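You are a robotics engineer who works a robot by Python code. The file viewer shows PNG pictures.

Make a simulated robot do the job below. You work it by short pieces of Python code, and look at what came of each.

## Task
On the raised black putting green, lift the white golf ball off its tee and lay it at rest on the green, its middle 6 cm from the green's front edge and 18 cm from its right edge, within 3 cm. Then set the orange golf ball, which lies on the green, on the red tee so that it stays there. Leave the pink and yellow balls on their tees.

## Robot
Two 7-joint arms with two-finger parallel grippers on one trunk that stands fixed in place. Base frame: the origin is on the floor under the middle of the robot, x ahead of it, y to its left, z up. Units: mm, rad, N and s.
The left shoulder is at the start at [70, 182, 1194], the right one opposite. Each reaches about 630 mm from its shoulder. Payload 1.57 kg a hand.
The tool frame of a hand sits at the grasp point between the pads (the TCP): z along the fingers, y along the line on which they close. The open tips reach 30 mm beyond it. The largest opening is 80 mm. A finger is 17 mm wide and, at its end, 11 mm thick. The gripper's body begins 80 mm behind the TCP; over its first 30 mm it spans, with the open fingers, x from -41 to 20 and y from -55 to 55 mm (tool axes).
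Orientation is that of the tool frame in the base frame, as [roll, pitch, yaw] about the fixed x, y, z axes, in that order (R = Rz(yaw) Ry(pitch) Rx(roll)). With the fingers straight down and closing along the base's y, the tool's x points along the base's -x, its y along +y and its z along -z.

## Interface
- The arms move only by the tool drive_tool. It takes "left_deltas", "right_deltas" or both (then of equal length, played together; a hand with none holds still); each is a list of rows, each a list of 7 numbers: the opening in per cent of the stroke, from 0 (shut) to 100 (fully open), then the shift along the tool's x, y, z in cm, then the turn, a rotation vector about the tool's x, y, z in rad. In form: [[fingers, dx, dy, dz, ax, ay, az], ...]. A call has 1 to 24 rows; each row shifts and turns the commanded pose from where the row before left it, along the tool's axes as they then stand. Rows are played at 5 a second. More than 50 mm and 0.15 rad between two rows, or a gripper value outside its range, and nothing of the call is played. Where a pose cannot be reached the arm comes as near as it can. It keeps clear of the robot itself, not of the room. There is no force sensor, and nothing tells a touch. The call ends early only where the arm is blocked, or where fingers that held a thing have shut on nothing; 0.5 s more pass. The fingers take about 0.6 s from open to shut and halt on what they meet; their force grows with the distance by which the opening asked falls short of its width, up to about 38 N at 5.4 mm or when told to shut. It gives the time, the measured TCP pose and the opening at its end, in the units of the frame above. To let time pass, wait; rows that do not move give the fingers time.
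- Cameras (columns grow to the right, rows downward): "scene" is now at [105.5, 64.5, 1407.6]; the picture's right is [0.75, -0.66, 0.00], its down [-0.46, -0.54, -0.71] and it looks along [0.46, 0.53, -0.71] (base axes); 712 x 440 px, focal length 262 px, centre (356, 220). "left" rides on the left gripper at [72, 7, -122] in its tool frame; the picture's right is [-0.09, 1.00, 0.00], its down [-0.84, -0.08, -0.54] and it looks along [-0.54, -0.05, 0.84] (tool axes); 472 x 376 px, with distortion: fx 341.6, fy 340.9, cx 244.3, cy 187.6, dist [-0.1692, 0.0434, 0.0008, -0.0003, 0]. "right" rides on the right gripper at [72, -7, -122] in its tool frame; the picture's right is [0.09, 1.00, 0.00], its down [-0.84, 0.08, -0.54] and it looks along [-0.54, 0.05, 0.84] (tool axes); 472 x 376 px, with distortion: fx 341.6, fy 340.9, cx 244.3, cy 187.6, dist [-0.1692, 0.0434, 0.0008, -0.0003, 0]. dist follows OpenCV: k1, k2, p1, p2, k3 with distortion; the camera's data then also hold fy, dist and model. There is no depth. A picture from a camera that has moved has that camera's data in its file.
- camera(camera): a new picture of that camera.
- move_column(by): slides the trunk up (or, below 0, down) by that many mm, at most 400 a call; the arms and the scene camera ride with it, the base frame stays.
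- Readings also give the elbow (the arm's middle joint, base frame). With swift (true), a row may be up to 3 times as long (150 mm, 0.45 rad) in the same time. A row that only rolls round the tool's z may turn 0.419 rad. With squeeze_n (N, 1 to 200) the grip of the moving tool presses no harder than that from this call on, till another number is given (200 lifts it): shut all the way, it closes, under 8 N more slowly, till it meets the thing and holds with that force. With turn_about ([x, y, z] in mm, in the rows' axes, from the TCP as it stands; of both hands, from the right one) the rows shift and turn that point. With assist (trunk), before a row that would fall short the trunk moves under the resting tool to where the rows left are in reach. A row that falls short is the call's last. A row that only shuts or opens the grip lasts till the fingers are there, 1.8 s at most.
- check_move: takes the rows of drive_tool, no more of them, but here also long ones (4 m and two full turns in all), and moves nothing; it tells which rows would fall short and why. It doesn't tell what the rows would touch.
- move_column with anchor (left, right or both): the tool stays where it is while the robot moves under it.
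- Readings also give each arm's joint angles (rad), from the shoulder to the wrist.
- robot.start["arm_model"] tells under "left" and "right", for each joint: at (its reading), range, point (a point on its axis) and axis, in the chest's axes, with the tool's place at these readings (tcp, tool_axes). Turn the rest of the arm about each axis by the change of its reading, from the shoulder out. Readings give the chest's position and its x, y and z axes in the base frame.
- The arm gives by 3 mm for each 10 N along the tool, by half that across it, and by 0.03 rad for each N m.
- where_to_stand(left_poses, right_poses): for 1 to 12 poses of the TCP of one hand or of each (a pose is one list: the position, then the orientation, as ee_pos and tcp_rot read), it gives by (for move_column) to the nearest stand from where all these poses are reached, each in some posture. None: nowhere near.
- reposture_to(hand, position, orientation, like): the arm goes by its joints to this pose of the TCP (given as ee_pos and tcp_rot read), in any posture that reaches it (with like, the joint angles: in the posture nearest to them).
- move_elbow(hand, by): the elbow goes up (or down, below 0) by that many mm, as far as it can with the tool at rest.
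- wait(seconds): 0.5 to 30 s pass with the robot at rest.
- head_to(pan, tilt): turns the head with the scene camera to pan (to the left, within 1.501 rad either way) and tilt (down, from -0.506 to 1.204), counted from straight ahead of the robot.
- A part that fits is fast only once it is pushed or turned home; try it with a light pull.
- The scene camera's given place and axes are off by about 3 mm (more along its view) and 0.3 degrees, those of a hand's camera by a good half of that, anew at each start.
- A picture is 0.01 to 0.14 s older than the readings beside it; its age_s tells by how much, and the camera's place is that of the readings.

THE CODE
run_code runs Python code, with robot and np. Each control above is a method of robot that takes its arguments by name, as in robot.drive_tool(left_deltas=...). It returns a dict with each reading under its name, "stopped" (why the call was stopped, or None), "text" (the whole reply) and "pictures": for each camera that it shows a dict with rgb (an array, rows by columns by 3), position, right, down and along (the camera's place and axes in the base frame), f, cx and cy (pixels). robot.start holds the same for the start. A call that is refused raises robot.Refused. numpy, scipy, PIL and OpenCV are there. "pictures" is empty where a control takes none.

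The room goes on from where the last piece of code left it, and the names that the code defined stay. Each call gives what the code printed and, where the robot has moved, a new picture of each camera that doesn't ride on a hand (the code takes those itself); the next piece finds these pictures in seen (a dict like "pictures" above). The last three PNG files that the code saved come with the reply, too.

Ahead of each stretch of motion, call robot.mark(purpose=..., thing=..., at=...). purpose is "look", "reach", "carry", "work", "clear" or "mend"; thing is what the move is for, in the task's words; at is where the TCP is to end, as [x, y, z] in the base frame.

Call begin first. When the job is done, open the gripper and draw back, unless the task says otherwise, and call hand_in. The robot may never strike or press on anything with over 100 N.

Request:
begin()

```text
The code runs in /workdir/runs/start0.
time_s: 0.0
left_ee_pos: [251.8, 390.9, 1196.5]
left_tcp_rot: [-3.141, 0.0, -3.139]
left_gripper_width: 80.0
left_joint angles: [0.201, 2.22, 0.063, 1.429, 2.192, -1.904, -0.079]
left_elbow: [66.6, 354.5, 1329.9]
right_ee_pos: [276.2, 34.7, 1259.0]
right_tcp_rot: [3.14, -0.001, 3.14]
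right_gripper_width: 79.8
right_joint angles: [2.552, -0.176, -1.677, 0.794, -0.637, 2.007, -2.002]
right_elbow: [191.4, -123.4, 1367.4]
trunk travel left (down, up): [-831.0, 109.0]
chest position: [1.3, 3.2, 1192.6]
chest axes: [[1.0, 0.0004, -0.0015], [-0.0004, 1.0, -0.0022], [0.0015, 0.0022, 1.0]]
head pan, tilt: [0.855, 0.785]
at 0 s; pictures: scene
```

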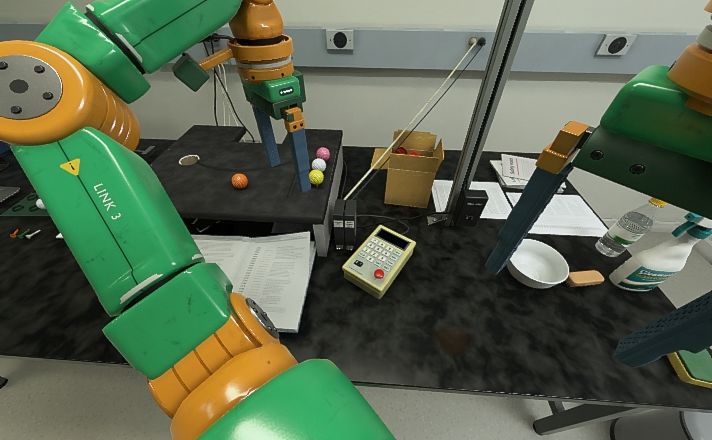

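```python
import numpy as np, cv2
from PIL import Image
s=robot.start
for k,v in s.items():
    if k!='pictures': print(k, v)
for k,p in s['pictures'].items():
    print(k,{a:b for a,b in p.items() if a!='rgb'})
def save(p,name,scale=2,crop=None):
    im=p['rgb'] if isinstance(p,dict) else p
    if crop: im=im[crop[1]:crop[3],crop[0]:crop[2]]
    im=cv2.resize(im,None,fx=scale,fy=scale,interpolation=cv2.INTER_CUBIC)
    Image.fromarray(im).save(name)
L0=robot.camera(camera='left')['pictures']['left']
R0=robot.camera(camera='right')['pictures']['right']
S0=s['pictures']['scene']
print({a:b for a,b in L0.items() if a!='rgb'})
save(S0,'s.png',5,(120,90,400,290))
save(L0,'l.png'); save(R0,'r.png')
```

```text
stopped None
text time_s: 0.0
left_ee_pos: [251.8, 390.9, 1196.5]
left_tcp_rot: [-3.141, 0.0, -3.139]
left_gripper_width: 80.0
left_joint angles: [0.201, 2.22, 0.063, 1.429, 2.192, -1.904, -0.079]
left_elbow: [66.6, 354.5, 1329.9]
right_ee_pos: [276.2, 34.7, 1259.0]
right_tcp_rot: [3.14, -0.001, 3.14]
right_gripper_width: 79.8
right_joint angles: [2.552, -0.176, -1.677, 0.794, -0.637, 2.007, -2.002]
right_elbow: [191.4, -123.4, 1367.4]
trunk travel left (down, up): [-831.0, 109.0]
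chest position: [1.3, 3.2, 1192.6]
chest axes: [[1.0, 0.0004, -0.0015], [-0.0004, 1.0, -0.0022], [0.0015, 0.0022, 1.0]]
head pan, tilt: [0.855, 0.785]
time_s 0.0
left_ee_pos [251.8, 390.9, 1196.5]
left_tcp_rot [-3.141, 0.0, -3.139]
left_gripper_width 80.0
left_joint angles [0.201, 2.22, 0.063, 1.429, 2.192, -1.904, -0.079]
left_elbow [66.6, 354.5, 1329.9]
right_ee_pos [276.2, 34.7, 1259.0]
right_tcp_rot [3.14, -0.001, 3.14]
right_gripper_width 79.8
right_joint angles [2.552, -0.176, -1.677, 0.794, -0.637, 2.007, -2.002]
right_elbow [191.4, -123.4, 1367.4]
trunk travel left (down, up) [-831.0, 109.0]
chest position [1.3, 3.2, 1192.6]
chest axes [[1.0, 0.0004, -0.0015], [-0.0004, 1.0, -0.0022], [0.0015, 0.0022, 1.0]]
head pan, tilt [0.855, 0.785]
arm_model {'left': {'at': [0.20036, 2.21954, 0.06301, 1.4296, 2.19213, -1.90381, -0.07802], 'range': [[-1.15192, 2.96706], [-0.40143, 2.56563], [-2.56563, 2.56563], [0.03491, 2.51327], [-2.86234, 2.86234], [-2.00713, 2.00713], [-3.00197, 3.00197]], 'point': [[68.2, 127.2, 0.2], [68.2, 179.4, 0.3], [60.2, 231.6, 39.2], [63.4, 352.3, 135.5], [118.3, 374.8, 169.2], [247.3, 384.9, 214.5], [247.5, 385.2, 159.5]], 'axis': [[0.0, -1.0, -0.0022], [0.9797, -0.0004, 0.2006], [0.1212, -0.7956, -0.5936], [0.2212, 0.6046, -0.7652], [-0.941, -0.0738, -0.3303], [0.0795, -0.9968, -0.004], [-0.0033, -0.0043, 1.0]], 'slides': [False, False, False, False, False, False, False], 'tcp': [248.0, 385.9, 4.5], 'tool_axes': [[-1.0, -0.0015, -0.0033], [-0.0015, 1.0, 0.0043], [0.0033, 0.0043, -1.0]]}, 'right': {'at': [2.5508, -0.17593, -1.67779, 0.79447, -0.63757, 2.00783, -2.00259], 'range': [[-1.15192, 2.96706], [-0.40143, 2.56563], [-2.56563, 2.56563], [0.03491, 2.51327], [-2.86234, 2.86234], [-2.00713, 2.00713], [-3.00197, 3.00197]], 'point': [[68.2, -132.4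, -0.4], [68.2, -184.6, -0.5], [104.0, -173.3, 53.2], [187.5, -124.9, 173.8], [220.7, -84.5, 217.8], [272.5, 27.9, 276.7], [272.7, 28.2, 221.7]], 'axis': [[0.0, -1.0, -0.0022], [0.8314, 0.0012, -0.5557], [0.5471, 0.1732, 0.8189], [-0.837, 0.1039, 0.5372], [0.3776, 0.8202, 0.4298], [-0.9083, 0.4184, -0.0004], [0.0034, 0.0064, -1.0]], 'slides': [False, False, False, False, False, False, False], 'tcp': [273.2, 29.2, 66.7], 'tool_axes': [[-1.0, 0.0, -0.0034], [-0.0001, 1.0, 0.0064], [0.0034, 0.0064, -1.0]]}}
scene {'position': array([ 105.5,   64.5, 1407.6]), 'right': array([ 7.548e-01, -6.559e-01,  3.000e-04]), 'down': array([-0.4648, -0.5352, -0.7054]), 'along': array([ 0.4628,  0.5323, -0.7089]), 'f': 262.2, 'cx': 356.0, 'cy': 220.0, 'age_s': 0.11}
right {'position': array([ 205.3,   28.3, 1382.1]), 'right': array([-0.0919,  0.9958,  0.0014]), 'down': array([0.8366, 0.0765, 0.5424]), 'along': array([ 0.54  ,  0.051 , -0.8401]), 'f': 341.6, 'cx': 244.3, 'cy': 187.6, 'fy': 340.9, 'dist': array([-0.1692,  0.0434,  0.0008, -0.0003,  0.    ]), 'model': 'radial', 'age_s': 0.139}
left {'position': array([ 179.8,  398.6, 1318.9]), 'right': array([9.130e-02, 9.958e-01, 3.000e-04]), 'down': array([ 0.8371, -0.0769,  0.5415]), 'along': array([ 0.5393, -0.0492, -0.8407]), 'f': 341.6, 'cx': 244.3, 'cy': 187.6, 'fy': 340.9, 'dist': array([-0.1692,  0.0434,  0.0008, -0.0003,  0.    ]), 'model': 'radial', 'age_s': 0.127}
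{'position': array([ 179.8,  398.6, 1318.9]), 'right': array([9.130e-02, 9.958e-01, 3.000e-04]), 'down': array([ 0.8371, -0.0769,  0.5415]), 'along': array([ 0.5393, -0.0492, -0.8407]), 'f': 341.6, 'cx': 244.3, 'cy': 187.6, 'fy': 340.9, 'dist': array([-0.1692,  0.0434,  0.0008, -0.0003,  0.    ]), 'model': 'radial', 'age_s': 0.127}
at 0 s; pictures: s.png, l.png, r.png
```

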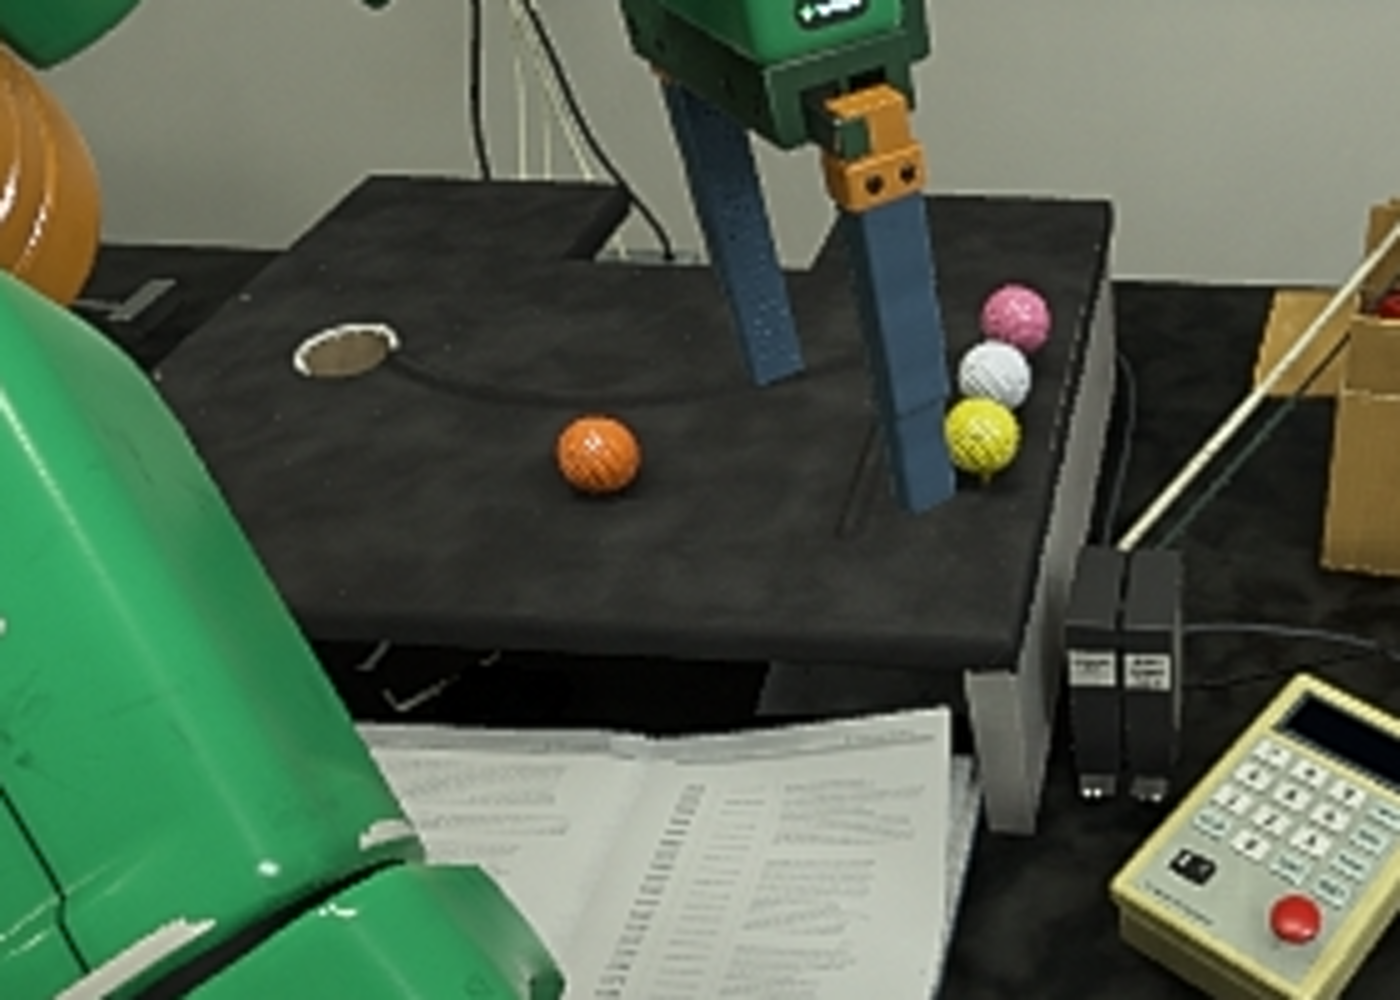

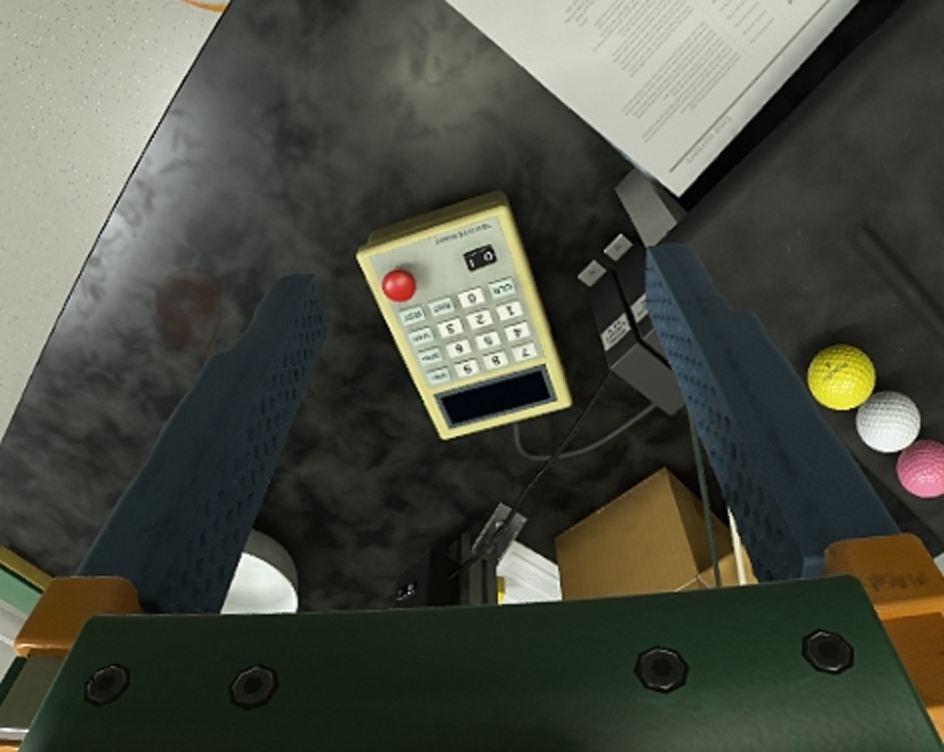

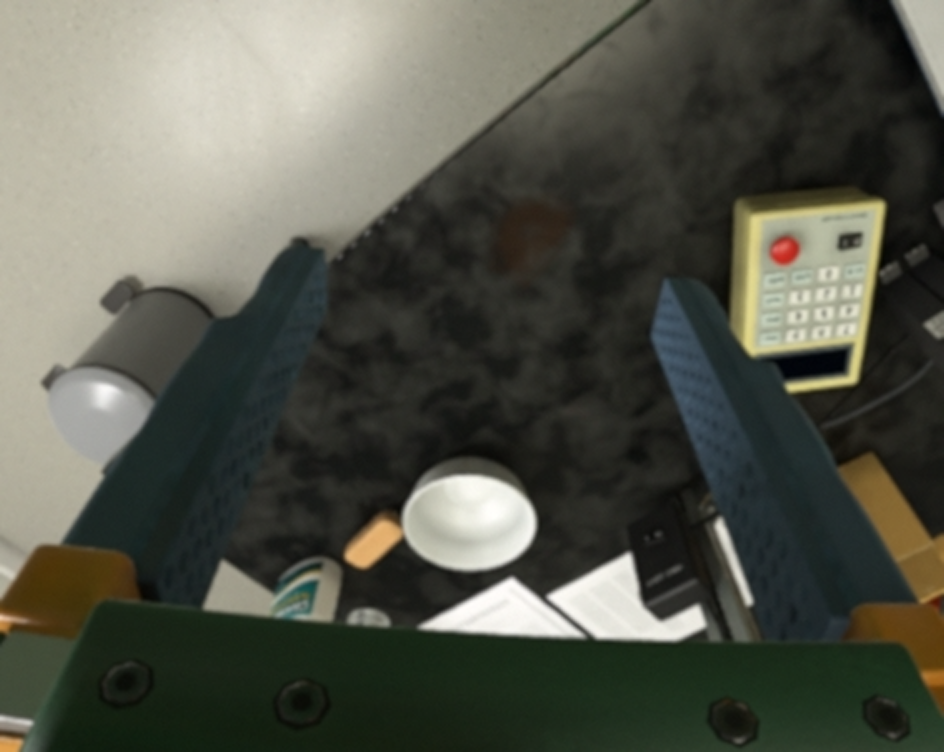

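```python
def ray(p,u,v):
    if 'dist' in p:
        K=np.array([[p['f'],0,p['cx']],[0,p['fy'],p['cy']],[0,0,1]])
        x,y=cv2.undistortPointsIter(np.array([[[u,v]]],float),K,np.array(p['dist'],float),None,None,(3,100,1e-9))[0,0]
    else:
        x,y=(u-p['cx'])/p['f'],(v-p['cy'])/p['f']
    d=x*np.array(p['right'])+y*np.array(p['down'])+np.array(p['along'])
    return np.array(p['position'],float), d/np.linalg.norm(d)
def proj(p,X):
    d=np.array(X,float)-p['position']
    c=np.array([d@p['right'],d@p['down'],d@p['along']])
    if 'dist' in p:
        K=np.array([[p['f'],0,p['cx']],[0,p['fy'],p['cy']],[0,0,1]])
        return cv2.projectPoints(c[None],np.zeros(3),np.zeros(3),K,np.array(p['dist'],float))[0][0,0]
    return np.array([p['cx']+p['f']*c[0]/c[2],p['cy']+p['f']*c[1]/c[2]])
def tri(*rs):
    A=np.zeros((3,3));b=np.zeros(3)
    for o,d in rs:
        M=np.eye(3)-np.outer(d,d);A+=M;b+=M@o
    X=np.linalg.solve(A,b)
    return X,[float(np.linalg.norm(np.cross(X-o,d))) for o,d in rs]
def onz(p,u,v,z):
    o,d=ray(p,u,v);return o+d*(z-o[2])/d[2]
np.set_printoptions(precision=3,suppress=True)
sc=lambda x,y:(120+(x+.5)/5-.5,90+(y+.5)/5-.5)
lc=lambda x,y:((x+.5)/2-.5,(y+.5)/2-.5)
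for n,a,b in [('y',(982,436),(841,377)),('w',(995,376),(888,421)),('p',(1016,318),(926,469))]:
    print(n,tri(ray(S0,*sc(*a)),ray(L0,*lc(*b))))
print('btn',tri(ray(S0,*sc(1295,918)),ray(L0,*lc(399,285)),ray(R0,*lc(783,250))))
save(S0,'s.png',12,(280,120,360,230))
save(L0,'l.png',6,(300,60,472,280))
g=(255*(S0['rgb']/255.)**0.55).astype(np.uint8)
save(g,'s2.png',2)
```

```text
y (array([424.739, 603.108, 965.95 ]), [2.5507387585214154, 2.550738758521464])
w (array([461.75 , 642.726, 970.146]), [2.0733573982341276, 2.0733573982343323])
p (array([504.928, 680.699, 975.222]), [1.9621173078545335, 1.962117307854568])
btn (array([399.125, 308.875, 835.578]), [3.310281450694579, 0.82553467436451, 2.6311947054254152])
at 0 s; pictures: s.png, l.png, s2.png
```

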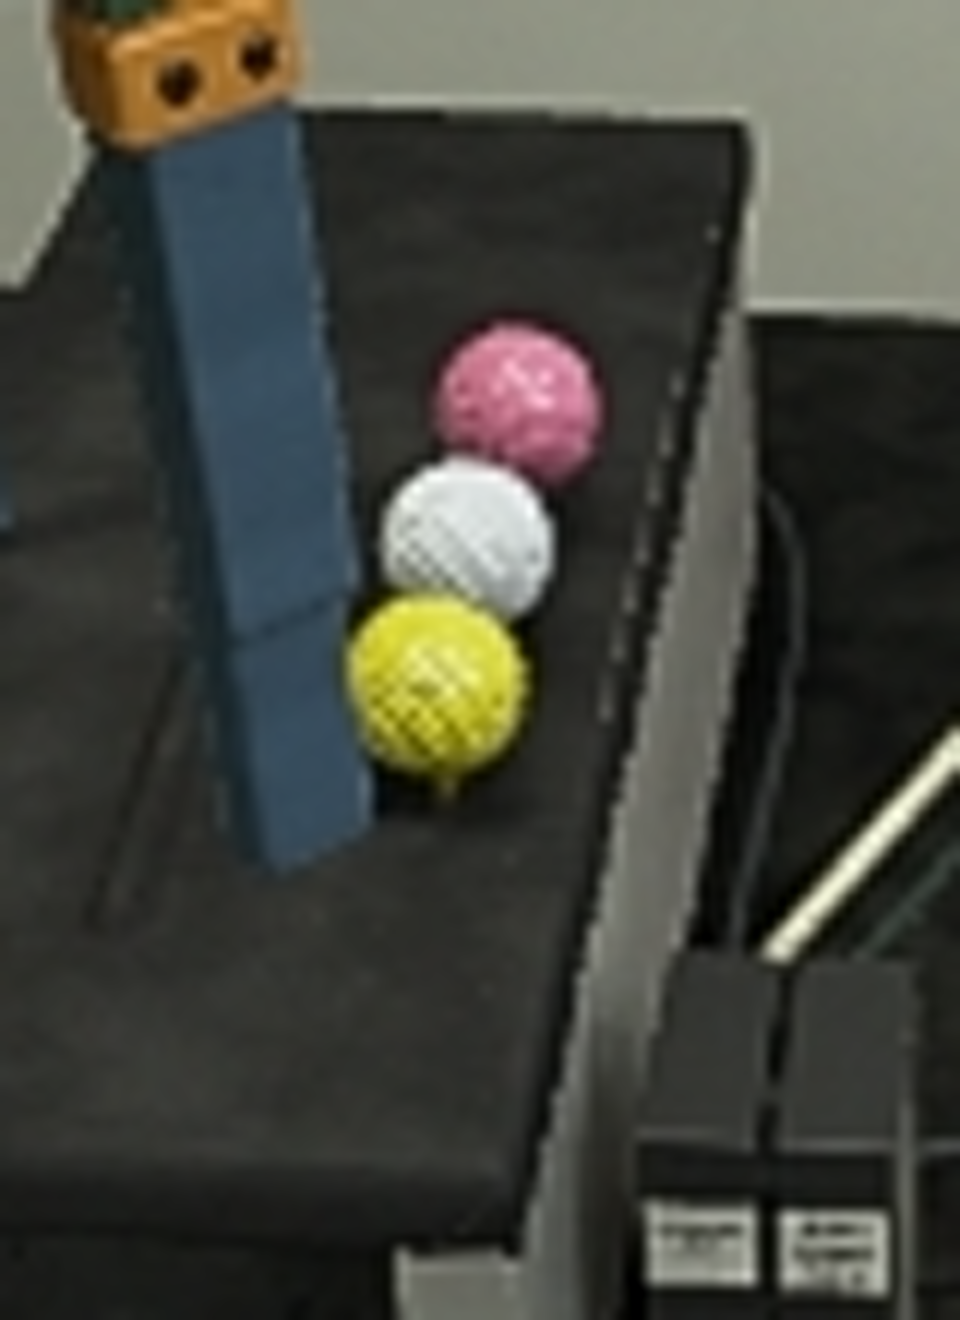

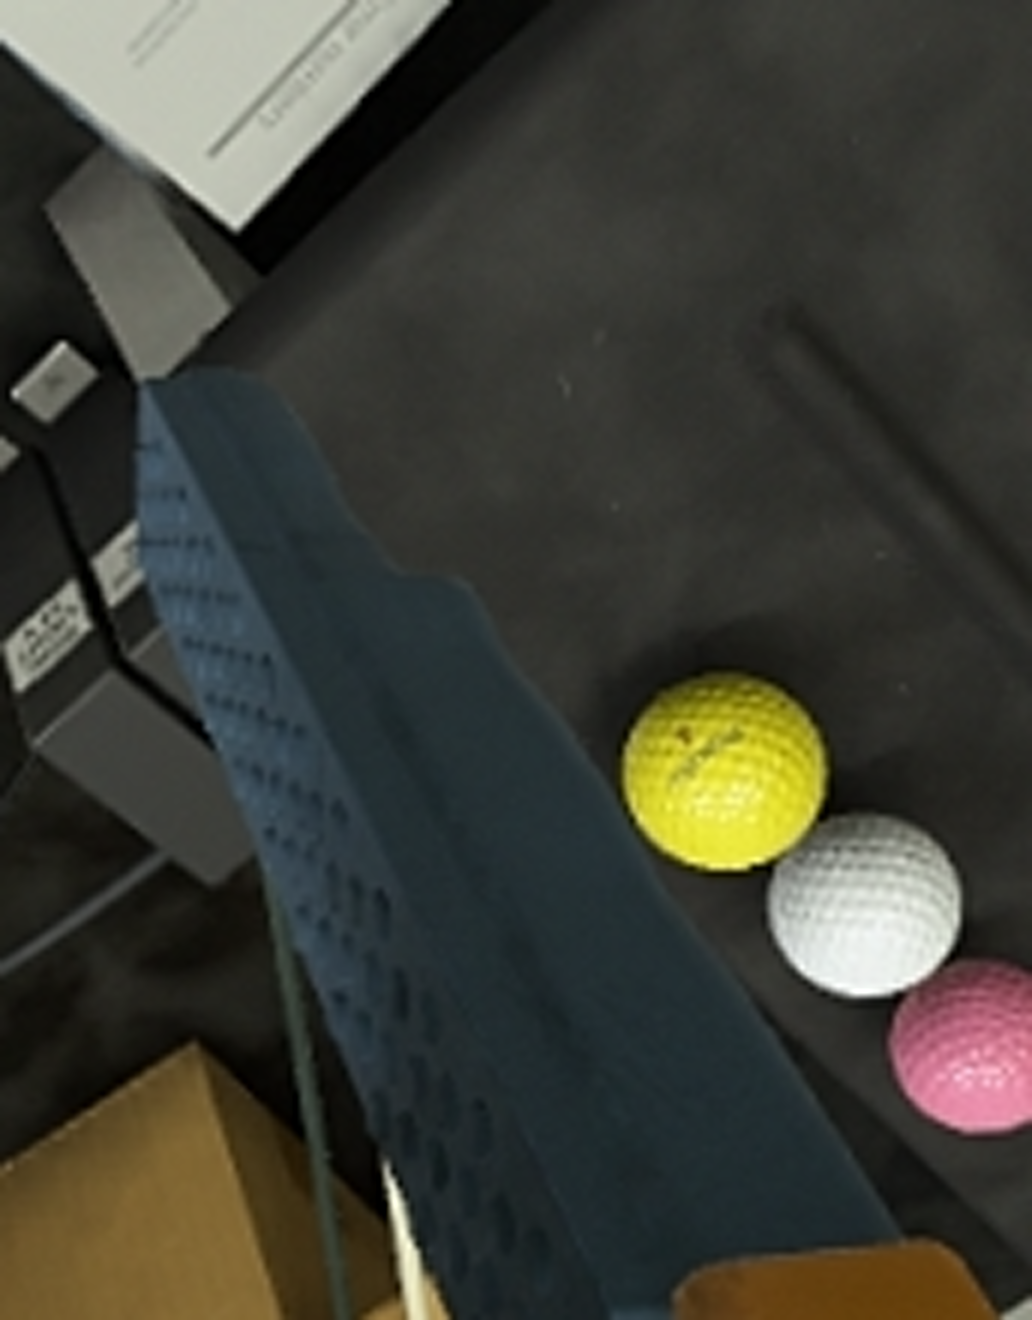

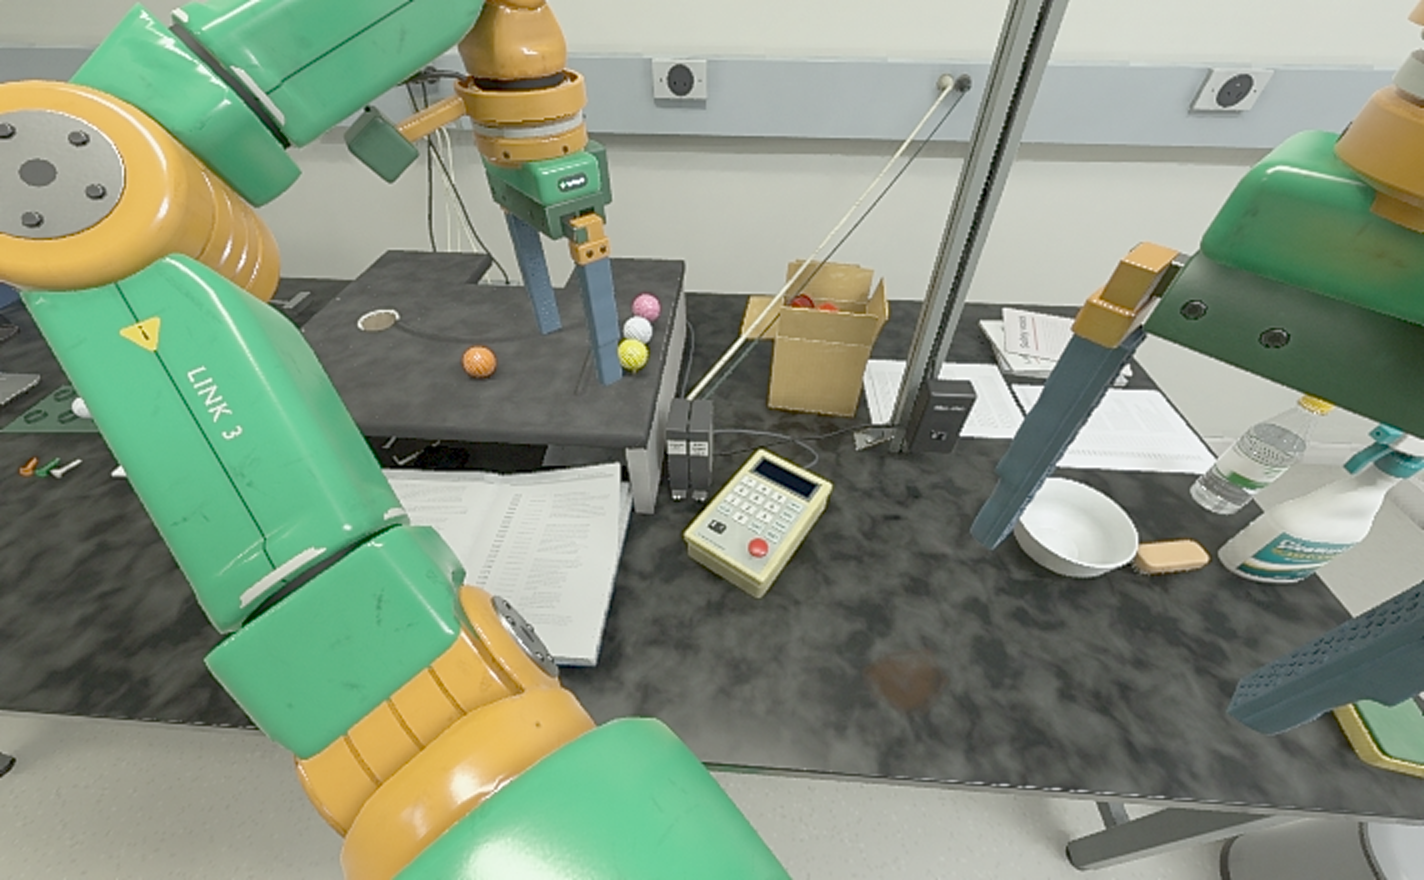

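```python
from scipy.optimize import least_squares
from scipy.ndimage import map_coordinates
from scipy.spatial.transform import Rotation as Rot
RB=21.35
def edgepts(p,c,r,angs=None,w=0.3,ch=None):
    im=p['rgb'].astype(float)
    g=im.max(2) if ch is None else ch(im)
    out=[]
    if angs is None: angs=np.arange(0,360,5)
    for a in np.radians(angs):
        t=np.arange(r*(1-w),r*(1+w),0.05)
        xs=c[0]+t*np.cos(a);ys=c[1]+t*np.sin(a)
        if xs.max()>g.shape[1]-1 or ys.max()>g.shape[0]-1 or xs.min()<0 or ys.min()<0: continue
        v=map_coordinates(g,[ys,xs],order=3)
        d=-np.gradient(v);i=d.argmax()
        out.append((xs[i],ys[i]))
    return np.array(out)
def fitball(p,pts,R=RB):
    D=np.array([ray(p,*q)[1] for q in pts]);o=np.array(p['position'])
    m=D.mean(0);m/=np.linalg.norm(m)
    a=np.arccos(D@m).mean()
    X0=o+m*R/np.sin(a)
    def f(X):
        v=X-o;L=np.linalg.norm(v)
        return (np.arccos(np.clip(D@v/L,-1,1))-np.arcsin(R/L))*p['f']
    r=least_squares(f,X0,loss='soft_l1',f_scale=0.25)
    return r.x,np.median(np.abs(r.fun))
def ballray(p,X):
    o=np.array(p['position']);d=X-o;return o,d/np.linalg.norm(d)
B={}
for n,p,c,r,angs in [('yL',L0,lc(841,377),17,np.r_[70:380:5]),('wL',L0,lc(888,421),15.5,np.r_[75:200:5,250:380:5]),('pL',L0,lc(926,469),14.5,np.r_[70:200:5,250:290:5]),
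   ('yS',S0,sc(982,436),7.5,np.r_[-30:170:5]),('oS',S0,sc(599,455),8,None),('pS',S0,sc(1016,318),7,np.r_[150:400:5]),('wS',S0,sc(995,376),7,np.r_[-30:50:5,140:240:5])]:
    pts=edgepts(p,c,r,angs);X,e=fitball(p,pts);B[n]=X;print(n,X,e,np.linalg.norm(X-p['position']))
for n in 'ywp': print(n,tri(ballray(S0,B[n+'S']),ballray(L0,B[n+'L'])))
for z in (920,935):
    print(z)
    for n,q in dict(FR=(1014,640),Fl=(300,605),BR=(1112,203),BL=(372,177),Ll=(160,372),tee=(986,483),hole=(346,350)).items(): print(n,onz(S0,*sc(*q),z))
    print('or',onz(S0,*sc(599,455),z+RB))
```

```text
yL [432.562 607.597 959.298] 0.10185196725239759 486.70550759302154
wL [474.16  651.534 958.538] 0.08232159564304431 529.6077749290416
pL [523.532 696.232 957.757] 0.08791101044121778 580.6556678760313
yS [456.823 658.562 917.986] 0.2608281966825206 846.2026051979909
oS [256.257 757.79  945.892] 0.09923591755665287 846.4949390917122
pS [517.545 703.203 956.379] 0.08439265239341412 883.9246618124228
wS [468.734 657.462 957.212] 0.0864343331402305 828.4878399445473
y (array([426.487, 604.129, 964.076]), [2.223264753702262, 2.2232647537020496])
w (array([461.09 , 641.908, 970.629]), [2.4729116223343897, 2.4729116223343564])
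p (array([505.512, 682.002, 973.162]), [2.4362821846699543, 2.436282184670074])
920
FR [362.55  495.716 920.   ]
Fl [ 85.29  772.395 920.   ]
BR [712.421 847.684 920.   ]
BL [ 282.747 1281.023  920.   ]
Ll [  82.503 1075.467  920.   ]
tee [428.881 616.276 920.   ]
hole [ 184.491 1022.439  920.   ]
or [257.804 763.758 941.35 ]
935
FR [354.642 482.451 935.   ]
Fl [ 85.912 750.618 935.   ]
BR [693.75  823.591 935.   ]
BL [ 277.294 1243.599  935.   ]
Ll [  83.211 1044.366  935.   ]
tee [418.933 599.301 935.   ]
hole [182.061 992.97  935.   ]
or [252.904 741.261 956.35 ]
at 0 s; pictures: none, as the robot has not moved
```

```python
AM=s['arm_model']['left']
q_at=np.array(AM['at']);PT=np.array(AM['point']);AX=np.array(AM['axis']);AX/=np.linalg.norm(AX,axis=1)[:,None];RG=np.array(AM['range'])
T0=np.array(AM['tcp']);A0=np.array(AM['tool_axes']).T
def fk(q,full=False):
    R=np.eye(3);t=np.zeros(3);P=[];Ax=[]
    for i in range(7):
        P.append(R@PT[i]+t);Ax.append(R@AX[i])
        Ri=Rot.from_rotvec(AX[i]*(q[i]-q_at[i])).as_matrix()
        t=R@(PT[i]-Ri@PT[i])+t;R=R@Ri
    if full: return R@T0+t,R@A0,np.array(P),np.array(Ax)
    return R@T0+t,R@A0
p,R,P,Ax=fk(np.zeros(7),True);print(p,R,P,Ax,sep='\n')
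for e in (0.035,0.1,0.2,0.3,0.4,0.5,0.7,1):
    p,R,P,Ax=fk([0,0,0,e,0,0,0],True);print(e,np.linalg.norm(P[5]-P[1]),np.linalg.norm(p-P[5]))
def Rtool(az,el,roll=0):
    # az heading of fingers (deg), el below the horizontal (deg); roll 0: camera on the under / near side
    az,el=np.radians([az,el])
    z=np.array([np.cos(az)*np.cos(el),np.sin(az)*np.cos(el),-np.sin(el)])
    y=np.array([-np.sin(az),np.cos(az),0]);x=np.cross(y,z)
    return np.c_[x,y,z]@Rot.from_euler('z',roll,degrees=True).as_matrix()
rpy=lambda R:Rot.from_matrix(R).as_euler('xyz').tolist()
for el in (90,70,60,50,40,30,20,10):
    for roll in (0,180):
        r=robot.where_to_stand(left_poses=[[472,653,958]+rpy(Rtool(45,el,roll))]);print(el,roll,r['text'])
```

```text
[  69.242  180.805 -629.64 ]
[[-1.     0.     0.002]
 [ 0.     1.     0.002]
 [-0.002  0.002 -1.   ]]
[[  68.2    127.2      0.2  ]
 [  68.197  179.4      0.3  ]
 [  68.247  179.51   -65.29 ]
 [  90.941  179.839 -218.055]
 [  68.642  180.014 -282.543]
 [  68.884  180.282 -419.638]
 [  68.998  180.456 -474.638]]
[[ 0.    -1.    -0.002]
 [ 1.     0.     0.002]
 [-0.002 -0.002  1.   ]
 [ 0.    -1.    -0.002]
 [-0.002 -0.002  1.   ]
 [-0.    -1.    -0.002]
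 [-0.002 -0.002  1.   ]]
0.035 420.65867298775964 210.00354706031766
0.1 421.65316329613995 210.00354706031783
0.2 422.3147188157028 210.00354706031777
0.3 421.92236929535613 210.00354706031797
0.4 420.4771000526538 210.0035470603179
0.5 417.98254078018914 210.00354706031789
0.7 409.8732350410512 210.00354706031774
1 390.0809391100027 210.00354706031774
90 0 by: None
90 180 by: None
70 0 by: None
70 180 by: None
60 0 by: None
60 180 by: None
50 0 by: None
50 180 by: None
40 0 by: None
40 180 by: None
30 0 by: None
30 180 by: None
20 0 by: None
20 180 by: None
10 0 by: None
10 180 by: None
at 0 s; pictures: scene
```

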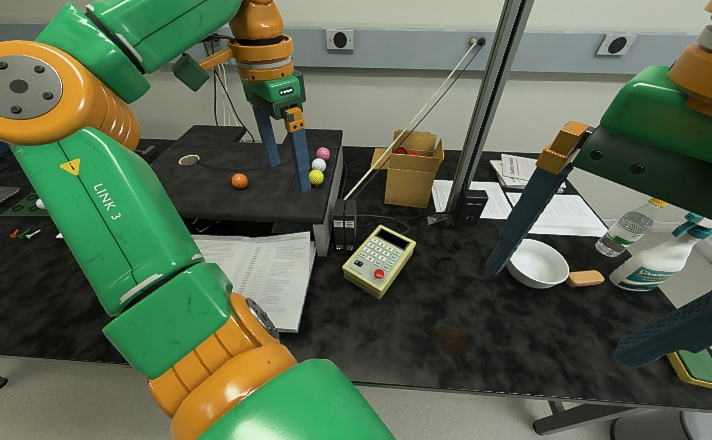

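```python
import time
sh=np.array([69.5,182.6]);W=np.array([472,653,958.])
az0=np.degrees(np.arctan2(*(W[:2]-sh)[::-1]));print(az0,np.linalg.norm(W[:2]-sh))
u=np.array([np.cos(np.radians(az0)),np.sin(np.radians(az0))])
t0=time.time()
for el in (0,15,25,35,45,60,90):
    for roll in (180,):
        lo,hi=380,650;best=None
        for i in range(7):
            m=(lo+hi)/2
            r=robot.where_to_stand(left_poses=[[*(sh+u*m),958]+rpy(Rtool(az0,el,roll))])
            if r.get('by') is not None: lo=m;best=r['text']
            else: hi=m
        print(el,roll,lo,422+210*np.cos(np.radians(el)),best,time.time()-t0)
```

```text
49.447892301042245 619.098061699437
solution.py:74: UserWarning: Gimbal lock detected. Setting third angle to zero since it is not possible to uniquely determine all angles.
0 180 607.8125 632.0 by: -200.0 0.27491188049316406
15 180 601.484375 624.8444235207044 by: -200.0 0.5291707515716553
25 180 586.71875 612.3246352776964 by: -100.0 0.7879660129547119
35 180 571.953125 594.0219293006883 by: -100.0 1.069810390472412
45 180 548.75 570.492424049175 by: -100.0 1.3879075050354004
60 180 502.34375 527.0 by: 0.0 1.6590707302093506
90 180 398.984375 422.0 by: 0.0 1.9233160018920898
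at 0 s; pictures: scene
```

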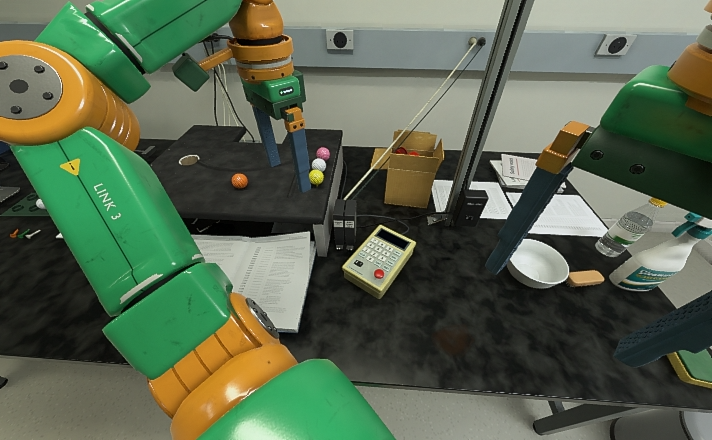

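```python
def pose(r): return np.array(r['left_ee_pos'],float),Rot.from_euler('xyz',r['left_tcp_rot']).as_matrix()
def delta(p0,R0,p1,R1,g):
    return [float(g),*(R0.T@(p1-p0)/10).tolist(),*Rot.from_matrix(R0.T@R1).as_rotvec().tolist()]
p0,Rc=pose(s)
for el in (20,25,28,30,33):
    Rg=Rtool(46,el,180);pg=W-20*Rg[:,2];wr=pg-210*Rg[:,2]
    dz=1193-wr[2]
    r=robot.check_move(left_deltas=[delta(p0,Rc,pg+[0,0,dz],Rg,100)])
    print(el,np.linalg.norm(wr[:2]-sh),dz,r['text'])
CH=np.array(s['chest position']);CA=np.array(s['chest axes']).T
def ik(p,R,q0,ch=CH,w=0.5,qn=None):
    pc=CA.T@(p-ch);Rc=CA.T@R
    qn=q0 if qn is None else qn
    def f(q):
        a,b=fk(q);return np.r_[a-pc,300*Rot.from_matrix(b.T@Rc).as_rotvec(),w*(q-qn)]
    r=least_squares(f,np.clip(q0,RG[:,0]+1e-3,RG[:,1]-1e-3),bounds=(RG[:,0],RG[:,1]))
    return r.x,np.linalg.norm(r.fun[:6])
Rg=Rtool(46,27,180);ppre=W-20*Rg[:,2]-40*np.r_[u,0]+[0,0,60+125]
rng=np.random.default_rng(0);sols=[]
for i in range(40):
    q,e=ik(ppre,Rg,rng.uniform(RG[:,0],RG[:,1]),qn=q_at,w=2)
    if e<1 and not any(np.abs(q-x).max()<0.1 for x in sols):
        sols.append(q);print(q,e,np.linalg.norm(q-q_at),fk(q,True)[2][3]+CH)
```

```text
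20 403.56935052718916 156.33536703509617 every row is in reach
25 411.21572375811803 137.79779979963905 every row is in reach
28 416.5667833897055 127.02154055924507 every row is in reach
30 420.4434527918892 120.0 left hand would fall short: row 1 (row 1: joint 1 at its end (1 is at the shoulder); short by 4.0 mm and 0.017 rad; another posture of the arm reaches the last pose; with assist the robot looks for a place from which the rows are in reach)
33 426.71070998011874 109.73302194654366 left hand would fall short: row 1 (row 1: joint 1 at its end (1 is at the shoulder); short by 11.0 mm and 0.07 rad; no clear posture reaches the last pose from here; with assist the robot looks for a place from which the rows are in reach)
[ 1.212  0.559  0.814  1.129  2.862  1.177 -0.423] 0.0966087364794188 3.807050315956761 [ 240.209  312.37  1145.804]
[ 1.029  1.338 -0.538  1.133  0.723 -0.974 -2.616] 0.19981359529856196 3.373307454457205 [ 132.239  392.468 1178.139]
[-0.629  2.471 -0.635  1.132  1.011  0.059 -1.098] 0.1427333597921054 2.7598415154542257 [ 179.608  328.507 1314.489]
[ 1.143  1.371 -0.718  1.131 -2.373  0.943  0.562] 0.21747299493351127 5.627133147621742 [ 129.144  393.732 1184.829]
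[-0.41   2.12  -0.154  1.132  1.381 -0.373 -2.088] 0.1550913621278569 2.7490789007773673 [ 133.897  370.484 1286.435]
[ 1.019  0.754  0.517  1.13   0.02  -1.212  3.002] 0.14114441058373273 4.218555088784547 [ 208.955  340.271 1130.522]
at 0 s; pictures: scene
```

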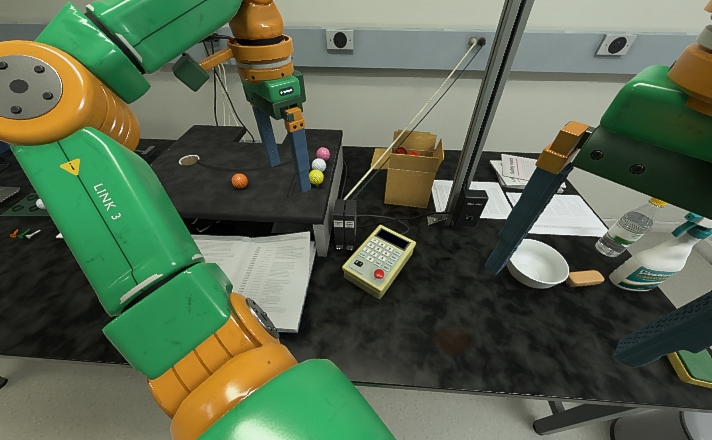

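```python
EL=26
Rg=Rtool(46.5,EL,180);DZ=130
pg=W-20*Rg[:,2]
ppre=pg-30*np.r_[u,0]+[0,0,55+DZ]
qn=np.array([1.1,1.3,-0.7,1.1,0.85,-0.9,-2.5])
qpre,e=ik(ppre,Rg,qn,w=2);print(qpre,e,ppre)
for t in np.linspace(0,1,11):
    p,R,P,Ax=fk(q_at+(qpre-q_at)*t,True);print(round(t,1),'tcp',(p+CH).round(),'elb',(P[3]+CH).round(),'wr',(P[5]+CH).round(),'cam',(p+R@[72,7,-122]+CH).round())
ch2=CH-[0,0,DZ];q=qpre
for n,X,az,el in [('W',W,46.5,EL),('Wup',W+[-10,-10,45],46.5,EL),('place',np.array([275,661,946.]),66,45),('O',np.array([256,758,946.]),72,33),('W',W,46.5,EL)]:
    R=Rtool(az,el,180);q,e=ik(X-20*R[:,2],R,q,ch2,w=2);P=fk(q,True)[2];print(n,q,round(e,2),P[3]+ch2,np.linalg.norm(P[5]-P[1]))
```

```text
[ 1.174  1.318 -0.713  1.047  0.731 -0.91  -2.613] 0.010428586961431398 [ 440.122  617.166 1151.767]
0.0 tcp [ 249.  389. 1197.] elb [  65.  356. 1328.] wr [ 249.  388. 1407.] cam [ 177.  395. 1319.]
0.1 tcp [ 263.  429. 1187.] elb [  57.  368. 1310.] wr [ 234.  418. 1395.] cam [ 177.  441. 1299.]
0.2 tcp [ 275.  469. 1176.] elb [  53.  378. 1291.] wr [ 224.  444. 1378.] cam [ 180.  484. 1280.]
0.3 tcp [ 286.  506. 1163.] elb [  52.  387. 1272.] wr [ 218.  466. 1358.] cam [ 189.  524. 1264.]
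0.4 tcp [ 298.  539. 1151.] elb [  56.  393. 1253.] wr [ 218.  483. 1336.] cam [ 202.  558. 1252.]
0.5 tcp [ 313.  567. 1139.] elb [  63.  398. 1235.] wr [ 223.  495. 1314.] cam [ 220.  585. 1245.]
0.6 tcp [ 330.  590. 1130.] elb [  74.  401. 1218.] wr [ 233.  501. 1293.] cam [ 245.  603. 1243.]
0.7 tcp [ 352.  607. 1125.] elb [  87.  401. 1205.] wr [ 248.  503. 1275.] cam [ 277.  609. 1245.]
0.8 tcp [ 378.  617. 1127.] elb [ 103.  400. 1194.] wr [ 266.  500. 1260.] cam [ 313.  604. 1252.]
0.9 tcp [ 408.  621. 1136.] elb [ 121.  396. 1186.] wr [ 287.  492. 1250.] cam [ 352.  585. 1262.]
1.0 tcp [ 440.  617. 1154.] elb [ 140.  390. 1182.] wr [ 310.  480. 1245.] cam [ 392.  555. 1272.]
W [ 1.192  1.131 -0.733  0.641  0.751 -0.642 -2.782] 0.07 [ 174.815  373.812 1039.514] 412.7238723774132
Wup [ 1.242  1.225 -0.721  0.854  0.725 -0.832 -2.729] 0.02 [ 158.184  383.085 1051.028] 400.8712179010086
place [ 1.187  1.815 -1.103  1.305  1.115 -1.08  -2.371] 0.05 [  42.401  399.326 1085.131] 361.02219517757374
O [ 1.179  1.573 -1.112  0.658  1.066 -0.696 -2.594] 0.09 [  91.554  401.024 1065.002] 411.93139450652535
W [ 1.35   1.178 -1.128  0.64   0.918 -0.578 -2.682] 0.03 [ 171.512  376.607 1050.391] 412.761373931475
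at 0 s; pictures: none, as the robot has not moved
```

```python
robot.mark(purpose='reach',thing='white golf ball',at=pg.round().tolist())
r=robot.reposture_to(hand='left',position=ppre.tolist(),orientation=rpy(Rg),like=qpre.tolist())
print(r['text'])
c1=robot.camera(camera='left');L1=c1['pictures']['left'];save(L1,'l.png')
print(proj(L1,W))
```

```text
time_s: 2.7
left_ee_pos: [441.1, 618.9, 1150.7]
left_tcp_rot: [-3.128, -1.116, 0.797]
left_gripper_width: 80.0
left_joint angles: [1.147, 1.332, -0.695, 1.073, 0.73, -0.915, -2.604]
left_elbow: [137.4, 389.8, 1182.8]
right_ee_pos: [276.5, 35.1, 1259.5]
right_tcp_rot: [3.141, -0.001, 3.14]
right_gripper_width: 79.8
right_joint angles: [2.552, -0.178, -1.676, 0.787, -0.639, 2.014, -2.004]
right_elbow: [187.8, -123.0, 1365.8]
trunk travel left (down, up): [-831.0, 109.0]
chest position: [2.4, 3.1, 1194.0]
chest axes: [[1.0, 0.0, -0.0021], [0.0, 1.0, -0.0027], [0.0021, 0.0027, 1.0]]
head pan, tilt: [0.855, 0.785]
[258.43  243.157]
at 3 s; pictures: scene, l.png
```

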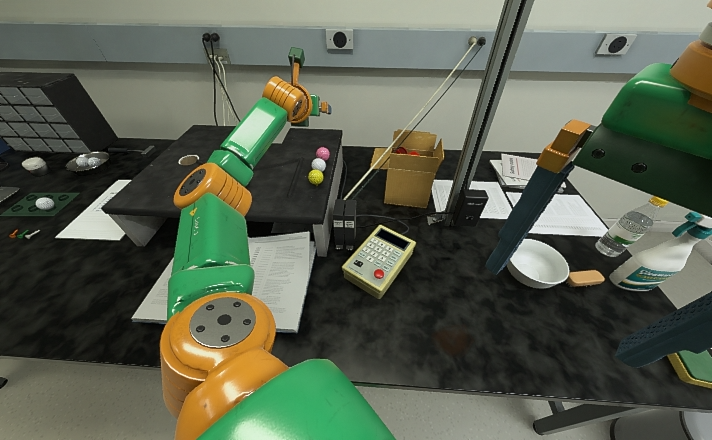

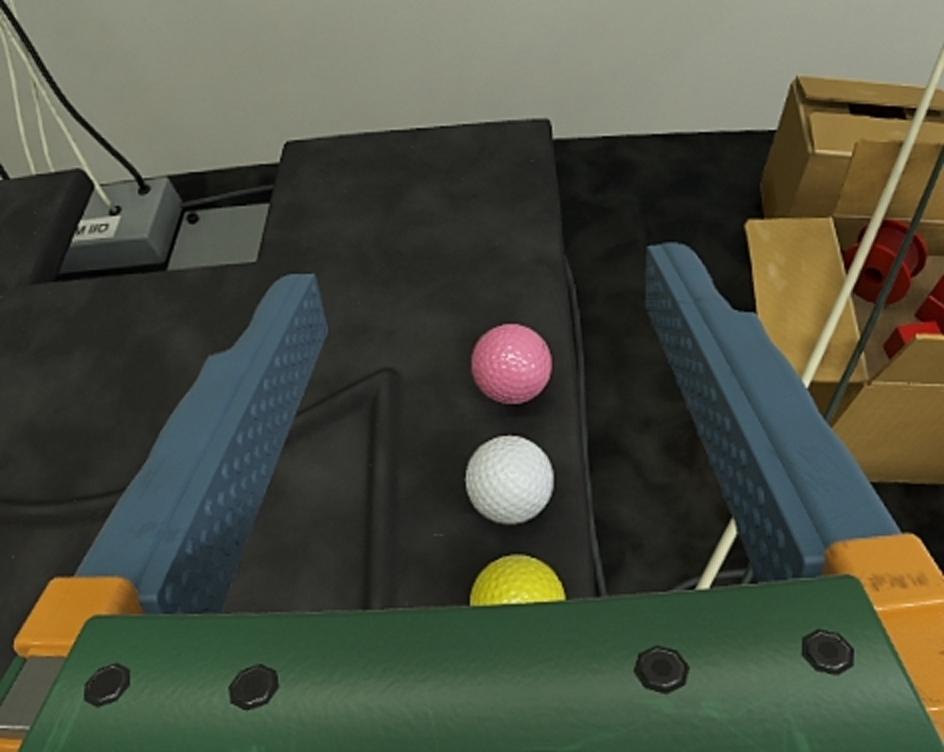

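```python
S1=seen['scene']
for n,p,c,r_,angs in [('w1',L1,lc(510,479),22,None),('p1',L1,lc(511,363),20,None),('y1',L1,lc(518,601),23.5,np.r_[185:355:4])]:
    pts=edgepts(p,c,r_,angs,w=0.15);X,e=fitball(p,pts);B[n]=X;print(n,X,e)
for n in 'ywp': print(n,tri(ballray(L1,B[n+'1']),ballray(L0,B[n+'L'])),tri(ballray(L1,B[n+'1']),ballray(S0,B[n+'S'])))
print('BR',tri(ray(L1,*lc(550,120)),ray(S0,*sc(1112,203))))
for z in (922,927):
    print([onz(L1,*lc(*q),z) for q in [(550,120),(563,260),(577,430),(596,590)]])
    print([onz(S1,*q,z) for q in [(102,208),(323,218),(342,130),(194,125)]])
g=(255*(S1['rgb']/255.)**0.55).astype(np.uint8)
save(g,'s2.png',5,(90,110,370,270))
```

```text
w1 [471.555 657.883 960.728] 0.08274689190026283
p1 [520.333 702.314 961.071] 0.08766215496580156
y1 [430.671 614.386 959.71 ] 0.06460091560145328
y (array([432.916, 612.194, 956.41 ]), [3.344235792776285, 3.344235792776463]) (array([431.425, 615.571, 953.409]), [0.02221269269412914, 0.022212692694268128])
w (array([474.501, 656.34 , 956.23 ]), [3.477468080534449, 3.477468080534253]) (array([472.036, 660.488, 954.536]), [1.238860613168245, 1.2388606131680102])
p (array([524.412, 701.71 , 955.367]), [3.648035682175927, 3.648035682176132]) (array([521.716, 706.464, 953.751]), [1.761226732257137, 1.7612267322572095])
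BR (array([724.391, 857.961, 914.74 ]), [3.8016638680030064, 3.8016638680031622])
[array([722.37 , 852.191, 922.   ]), array([618.19, 750.02, 922.  ]), array([528.721, 662.364, 922.   ]), array([466.671, 596.313, 922.   ])]
[array([-70.571, 919.231, 922.   ]), array([362.261, 491.452, 922.   ]), array([710.675, 844.314, 922.   ]), array([ 282.812, 1273.937,  922.   ])]
[array([717.63 , 847.943, 927.   ]), array([614.948, 747.241, 927.   ]), array([526.764, 660.844, 927.   ]), array([465.606, 595.743, 927.   ])]
[array([-68.747, 910.432, 927.   ]), array([359.625, 487.06 , 927.   ]), array([704.449, 836.286, 927.   ]), array([ 280.994, 1261.484,  927.   ])]
at 3 s; pictures: s2.png
```

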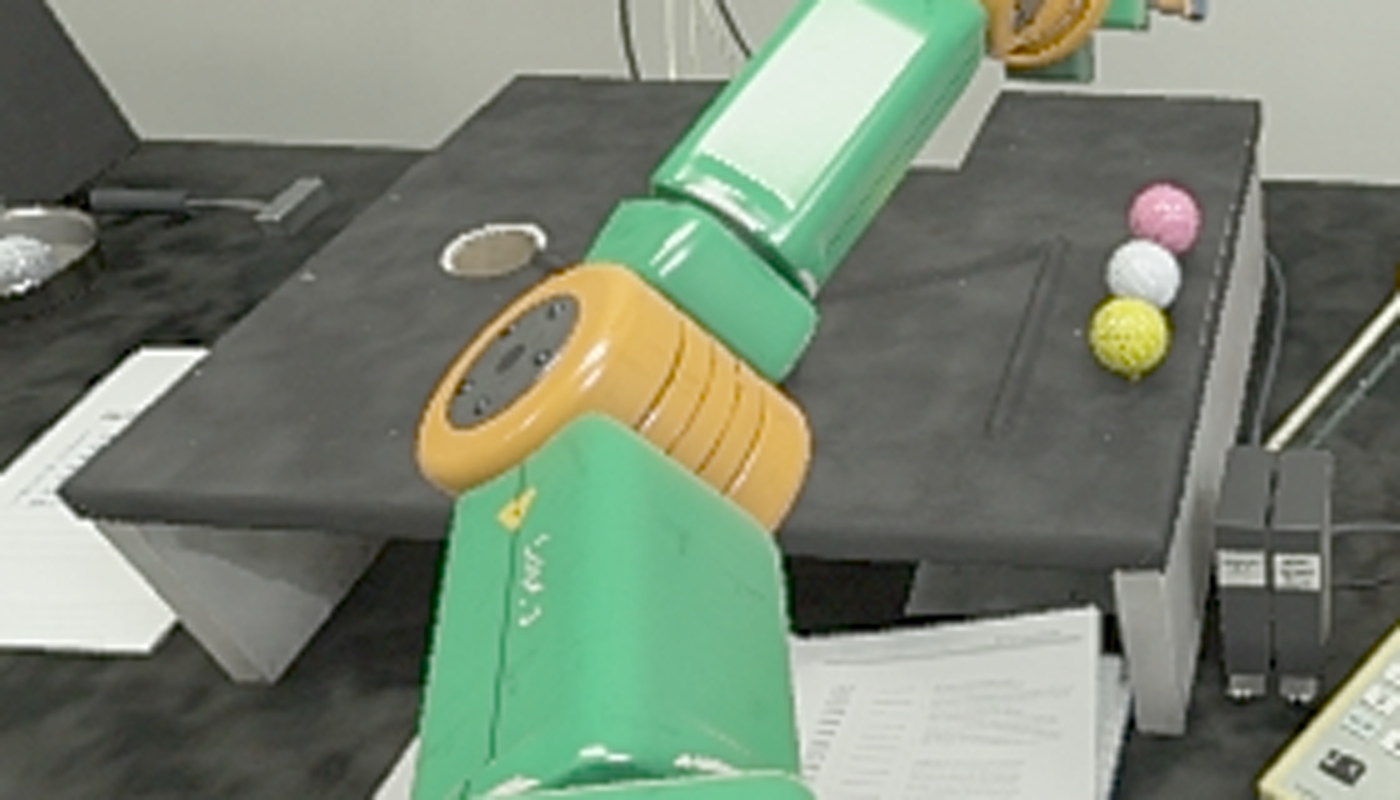

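```python
robot.mark(purpose='reach',thing='white golf ball',at=[460,645,967])
r=robot.move_column(by=-130);print(r['text'])
c2=robot.camera(camera='left');L2=c2['pictures']['left'];save(L2,'l.png')
def meas(p,X0,angs=None,w=0.15,ch=None):
    X=np.array(X0,float)
    for ww in (w*1.6,w,0.06):
        c=proj(p,X);L=np.linalg.norm(X-p['position'])
        d=(X-p['position'])/L;a=np.cross(d,p['down']);a/=np.linalg.norm(a);b=np.cross(d,a)
        rr=np.mean([np.linalg.norm(proj(p,X+RB*k*L/np.sqrt(L*L-RB*RB))-c) for k in (a,-a,b,-b)])
        pts=edgepts(p,c,rr,angs,w=max(ww,2.5/rr),ch=ch);X,e=fitball(p,pts)
    return X,e
for n in 'wp':
    B[n+'2'],e=meas(L2,B[n+'1']);print(n,B[n+'2'],e,tri(ballray(L1,B[n+'1']),ballray(L2,B[n+'2'])))
```

```text
time_s: 4.8
left_ee_pos: [441.4, 618.5, 1022.4]
left_tcp_rot: [-3.134, -1.118, 0.803]
left_gripper_width: 80.0
left_joint angles: [1.15, 1.328, -0.696, 1.065, 0.73, -0.909, -2.608]
left_elbow: [138.9, 391.5, 1051.6]
right_ee_pos: [276.4, 35.4, 1129.4]
right_tcp_rot: [3.14, -0.001, 3.14]
right_gripper_width: 79.8
right_joint angles: [2.553, -0.176, -1.682, 0.796, -0.632, 2.007, -2.004]
right_elbow: [191.2, -122.9, 1239.5]
trunk travel left (down, up): [-701.0, 239.0]
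chest position: [1.8, 2.0, 1064.2]
chest axes: [[1.0, 0.0, -0.0019], [0.0, 1.0, -0.0027], [0.0019, 0.0027, 1.0]]
head pan, tilt: [0.855, 0.785]
w [472.598 655.991 959.964] 0.07739474509580427 (array([473.49 , 658.722, 956.182]), [1.0108683692167224, 1.0108683692169174])
p [521.211 700.538 960.134] 0.10074686479651866 (array([522.616, 703.511, 957.2  ]), [0.927815779001842, 0.927815779001848])
at 5 s; pictures: scene, l.png
```

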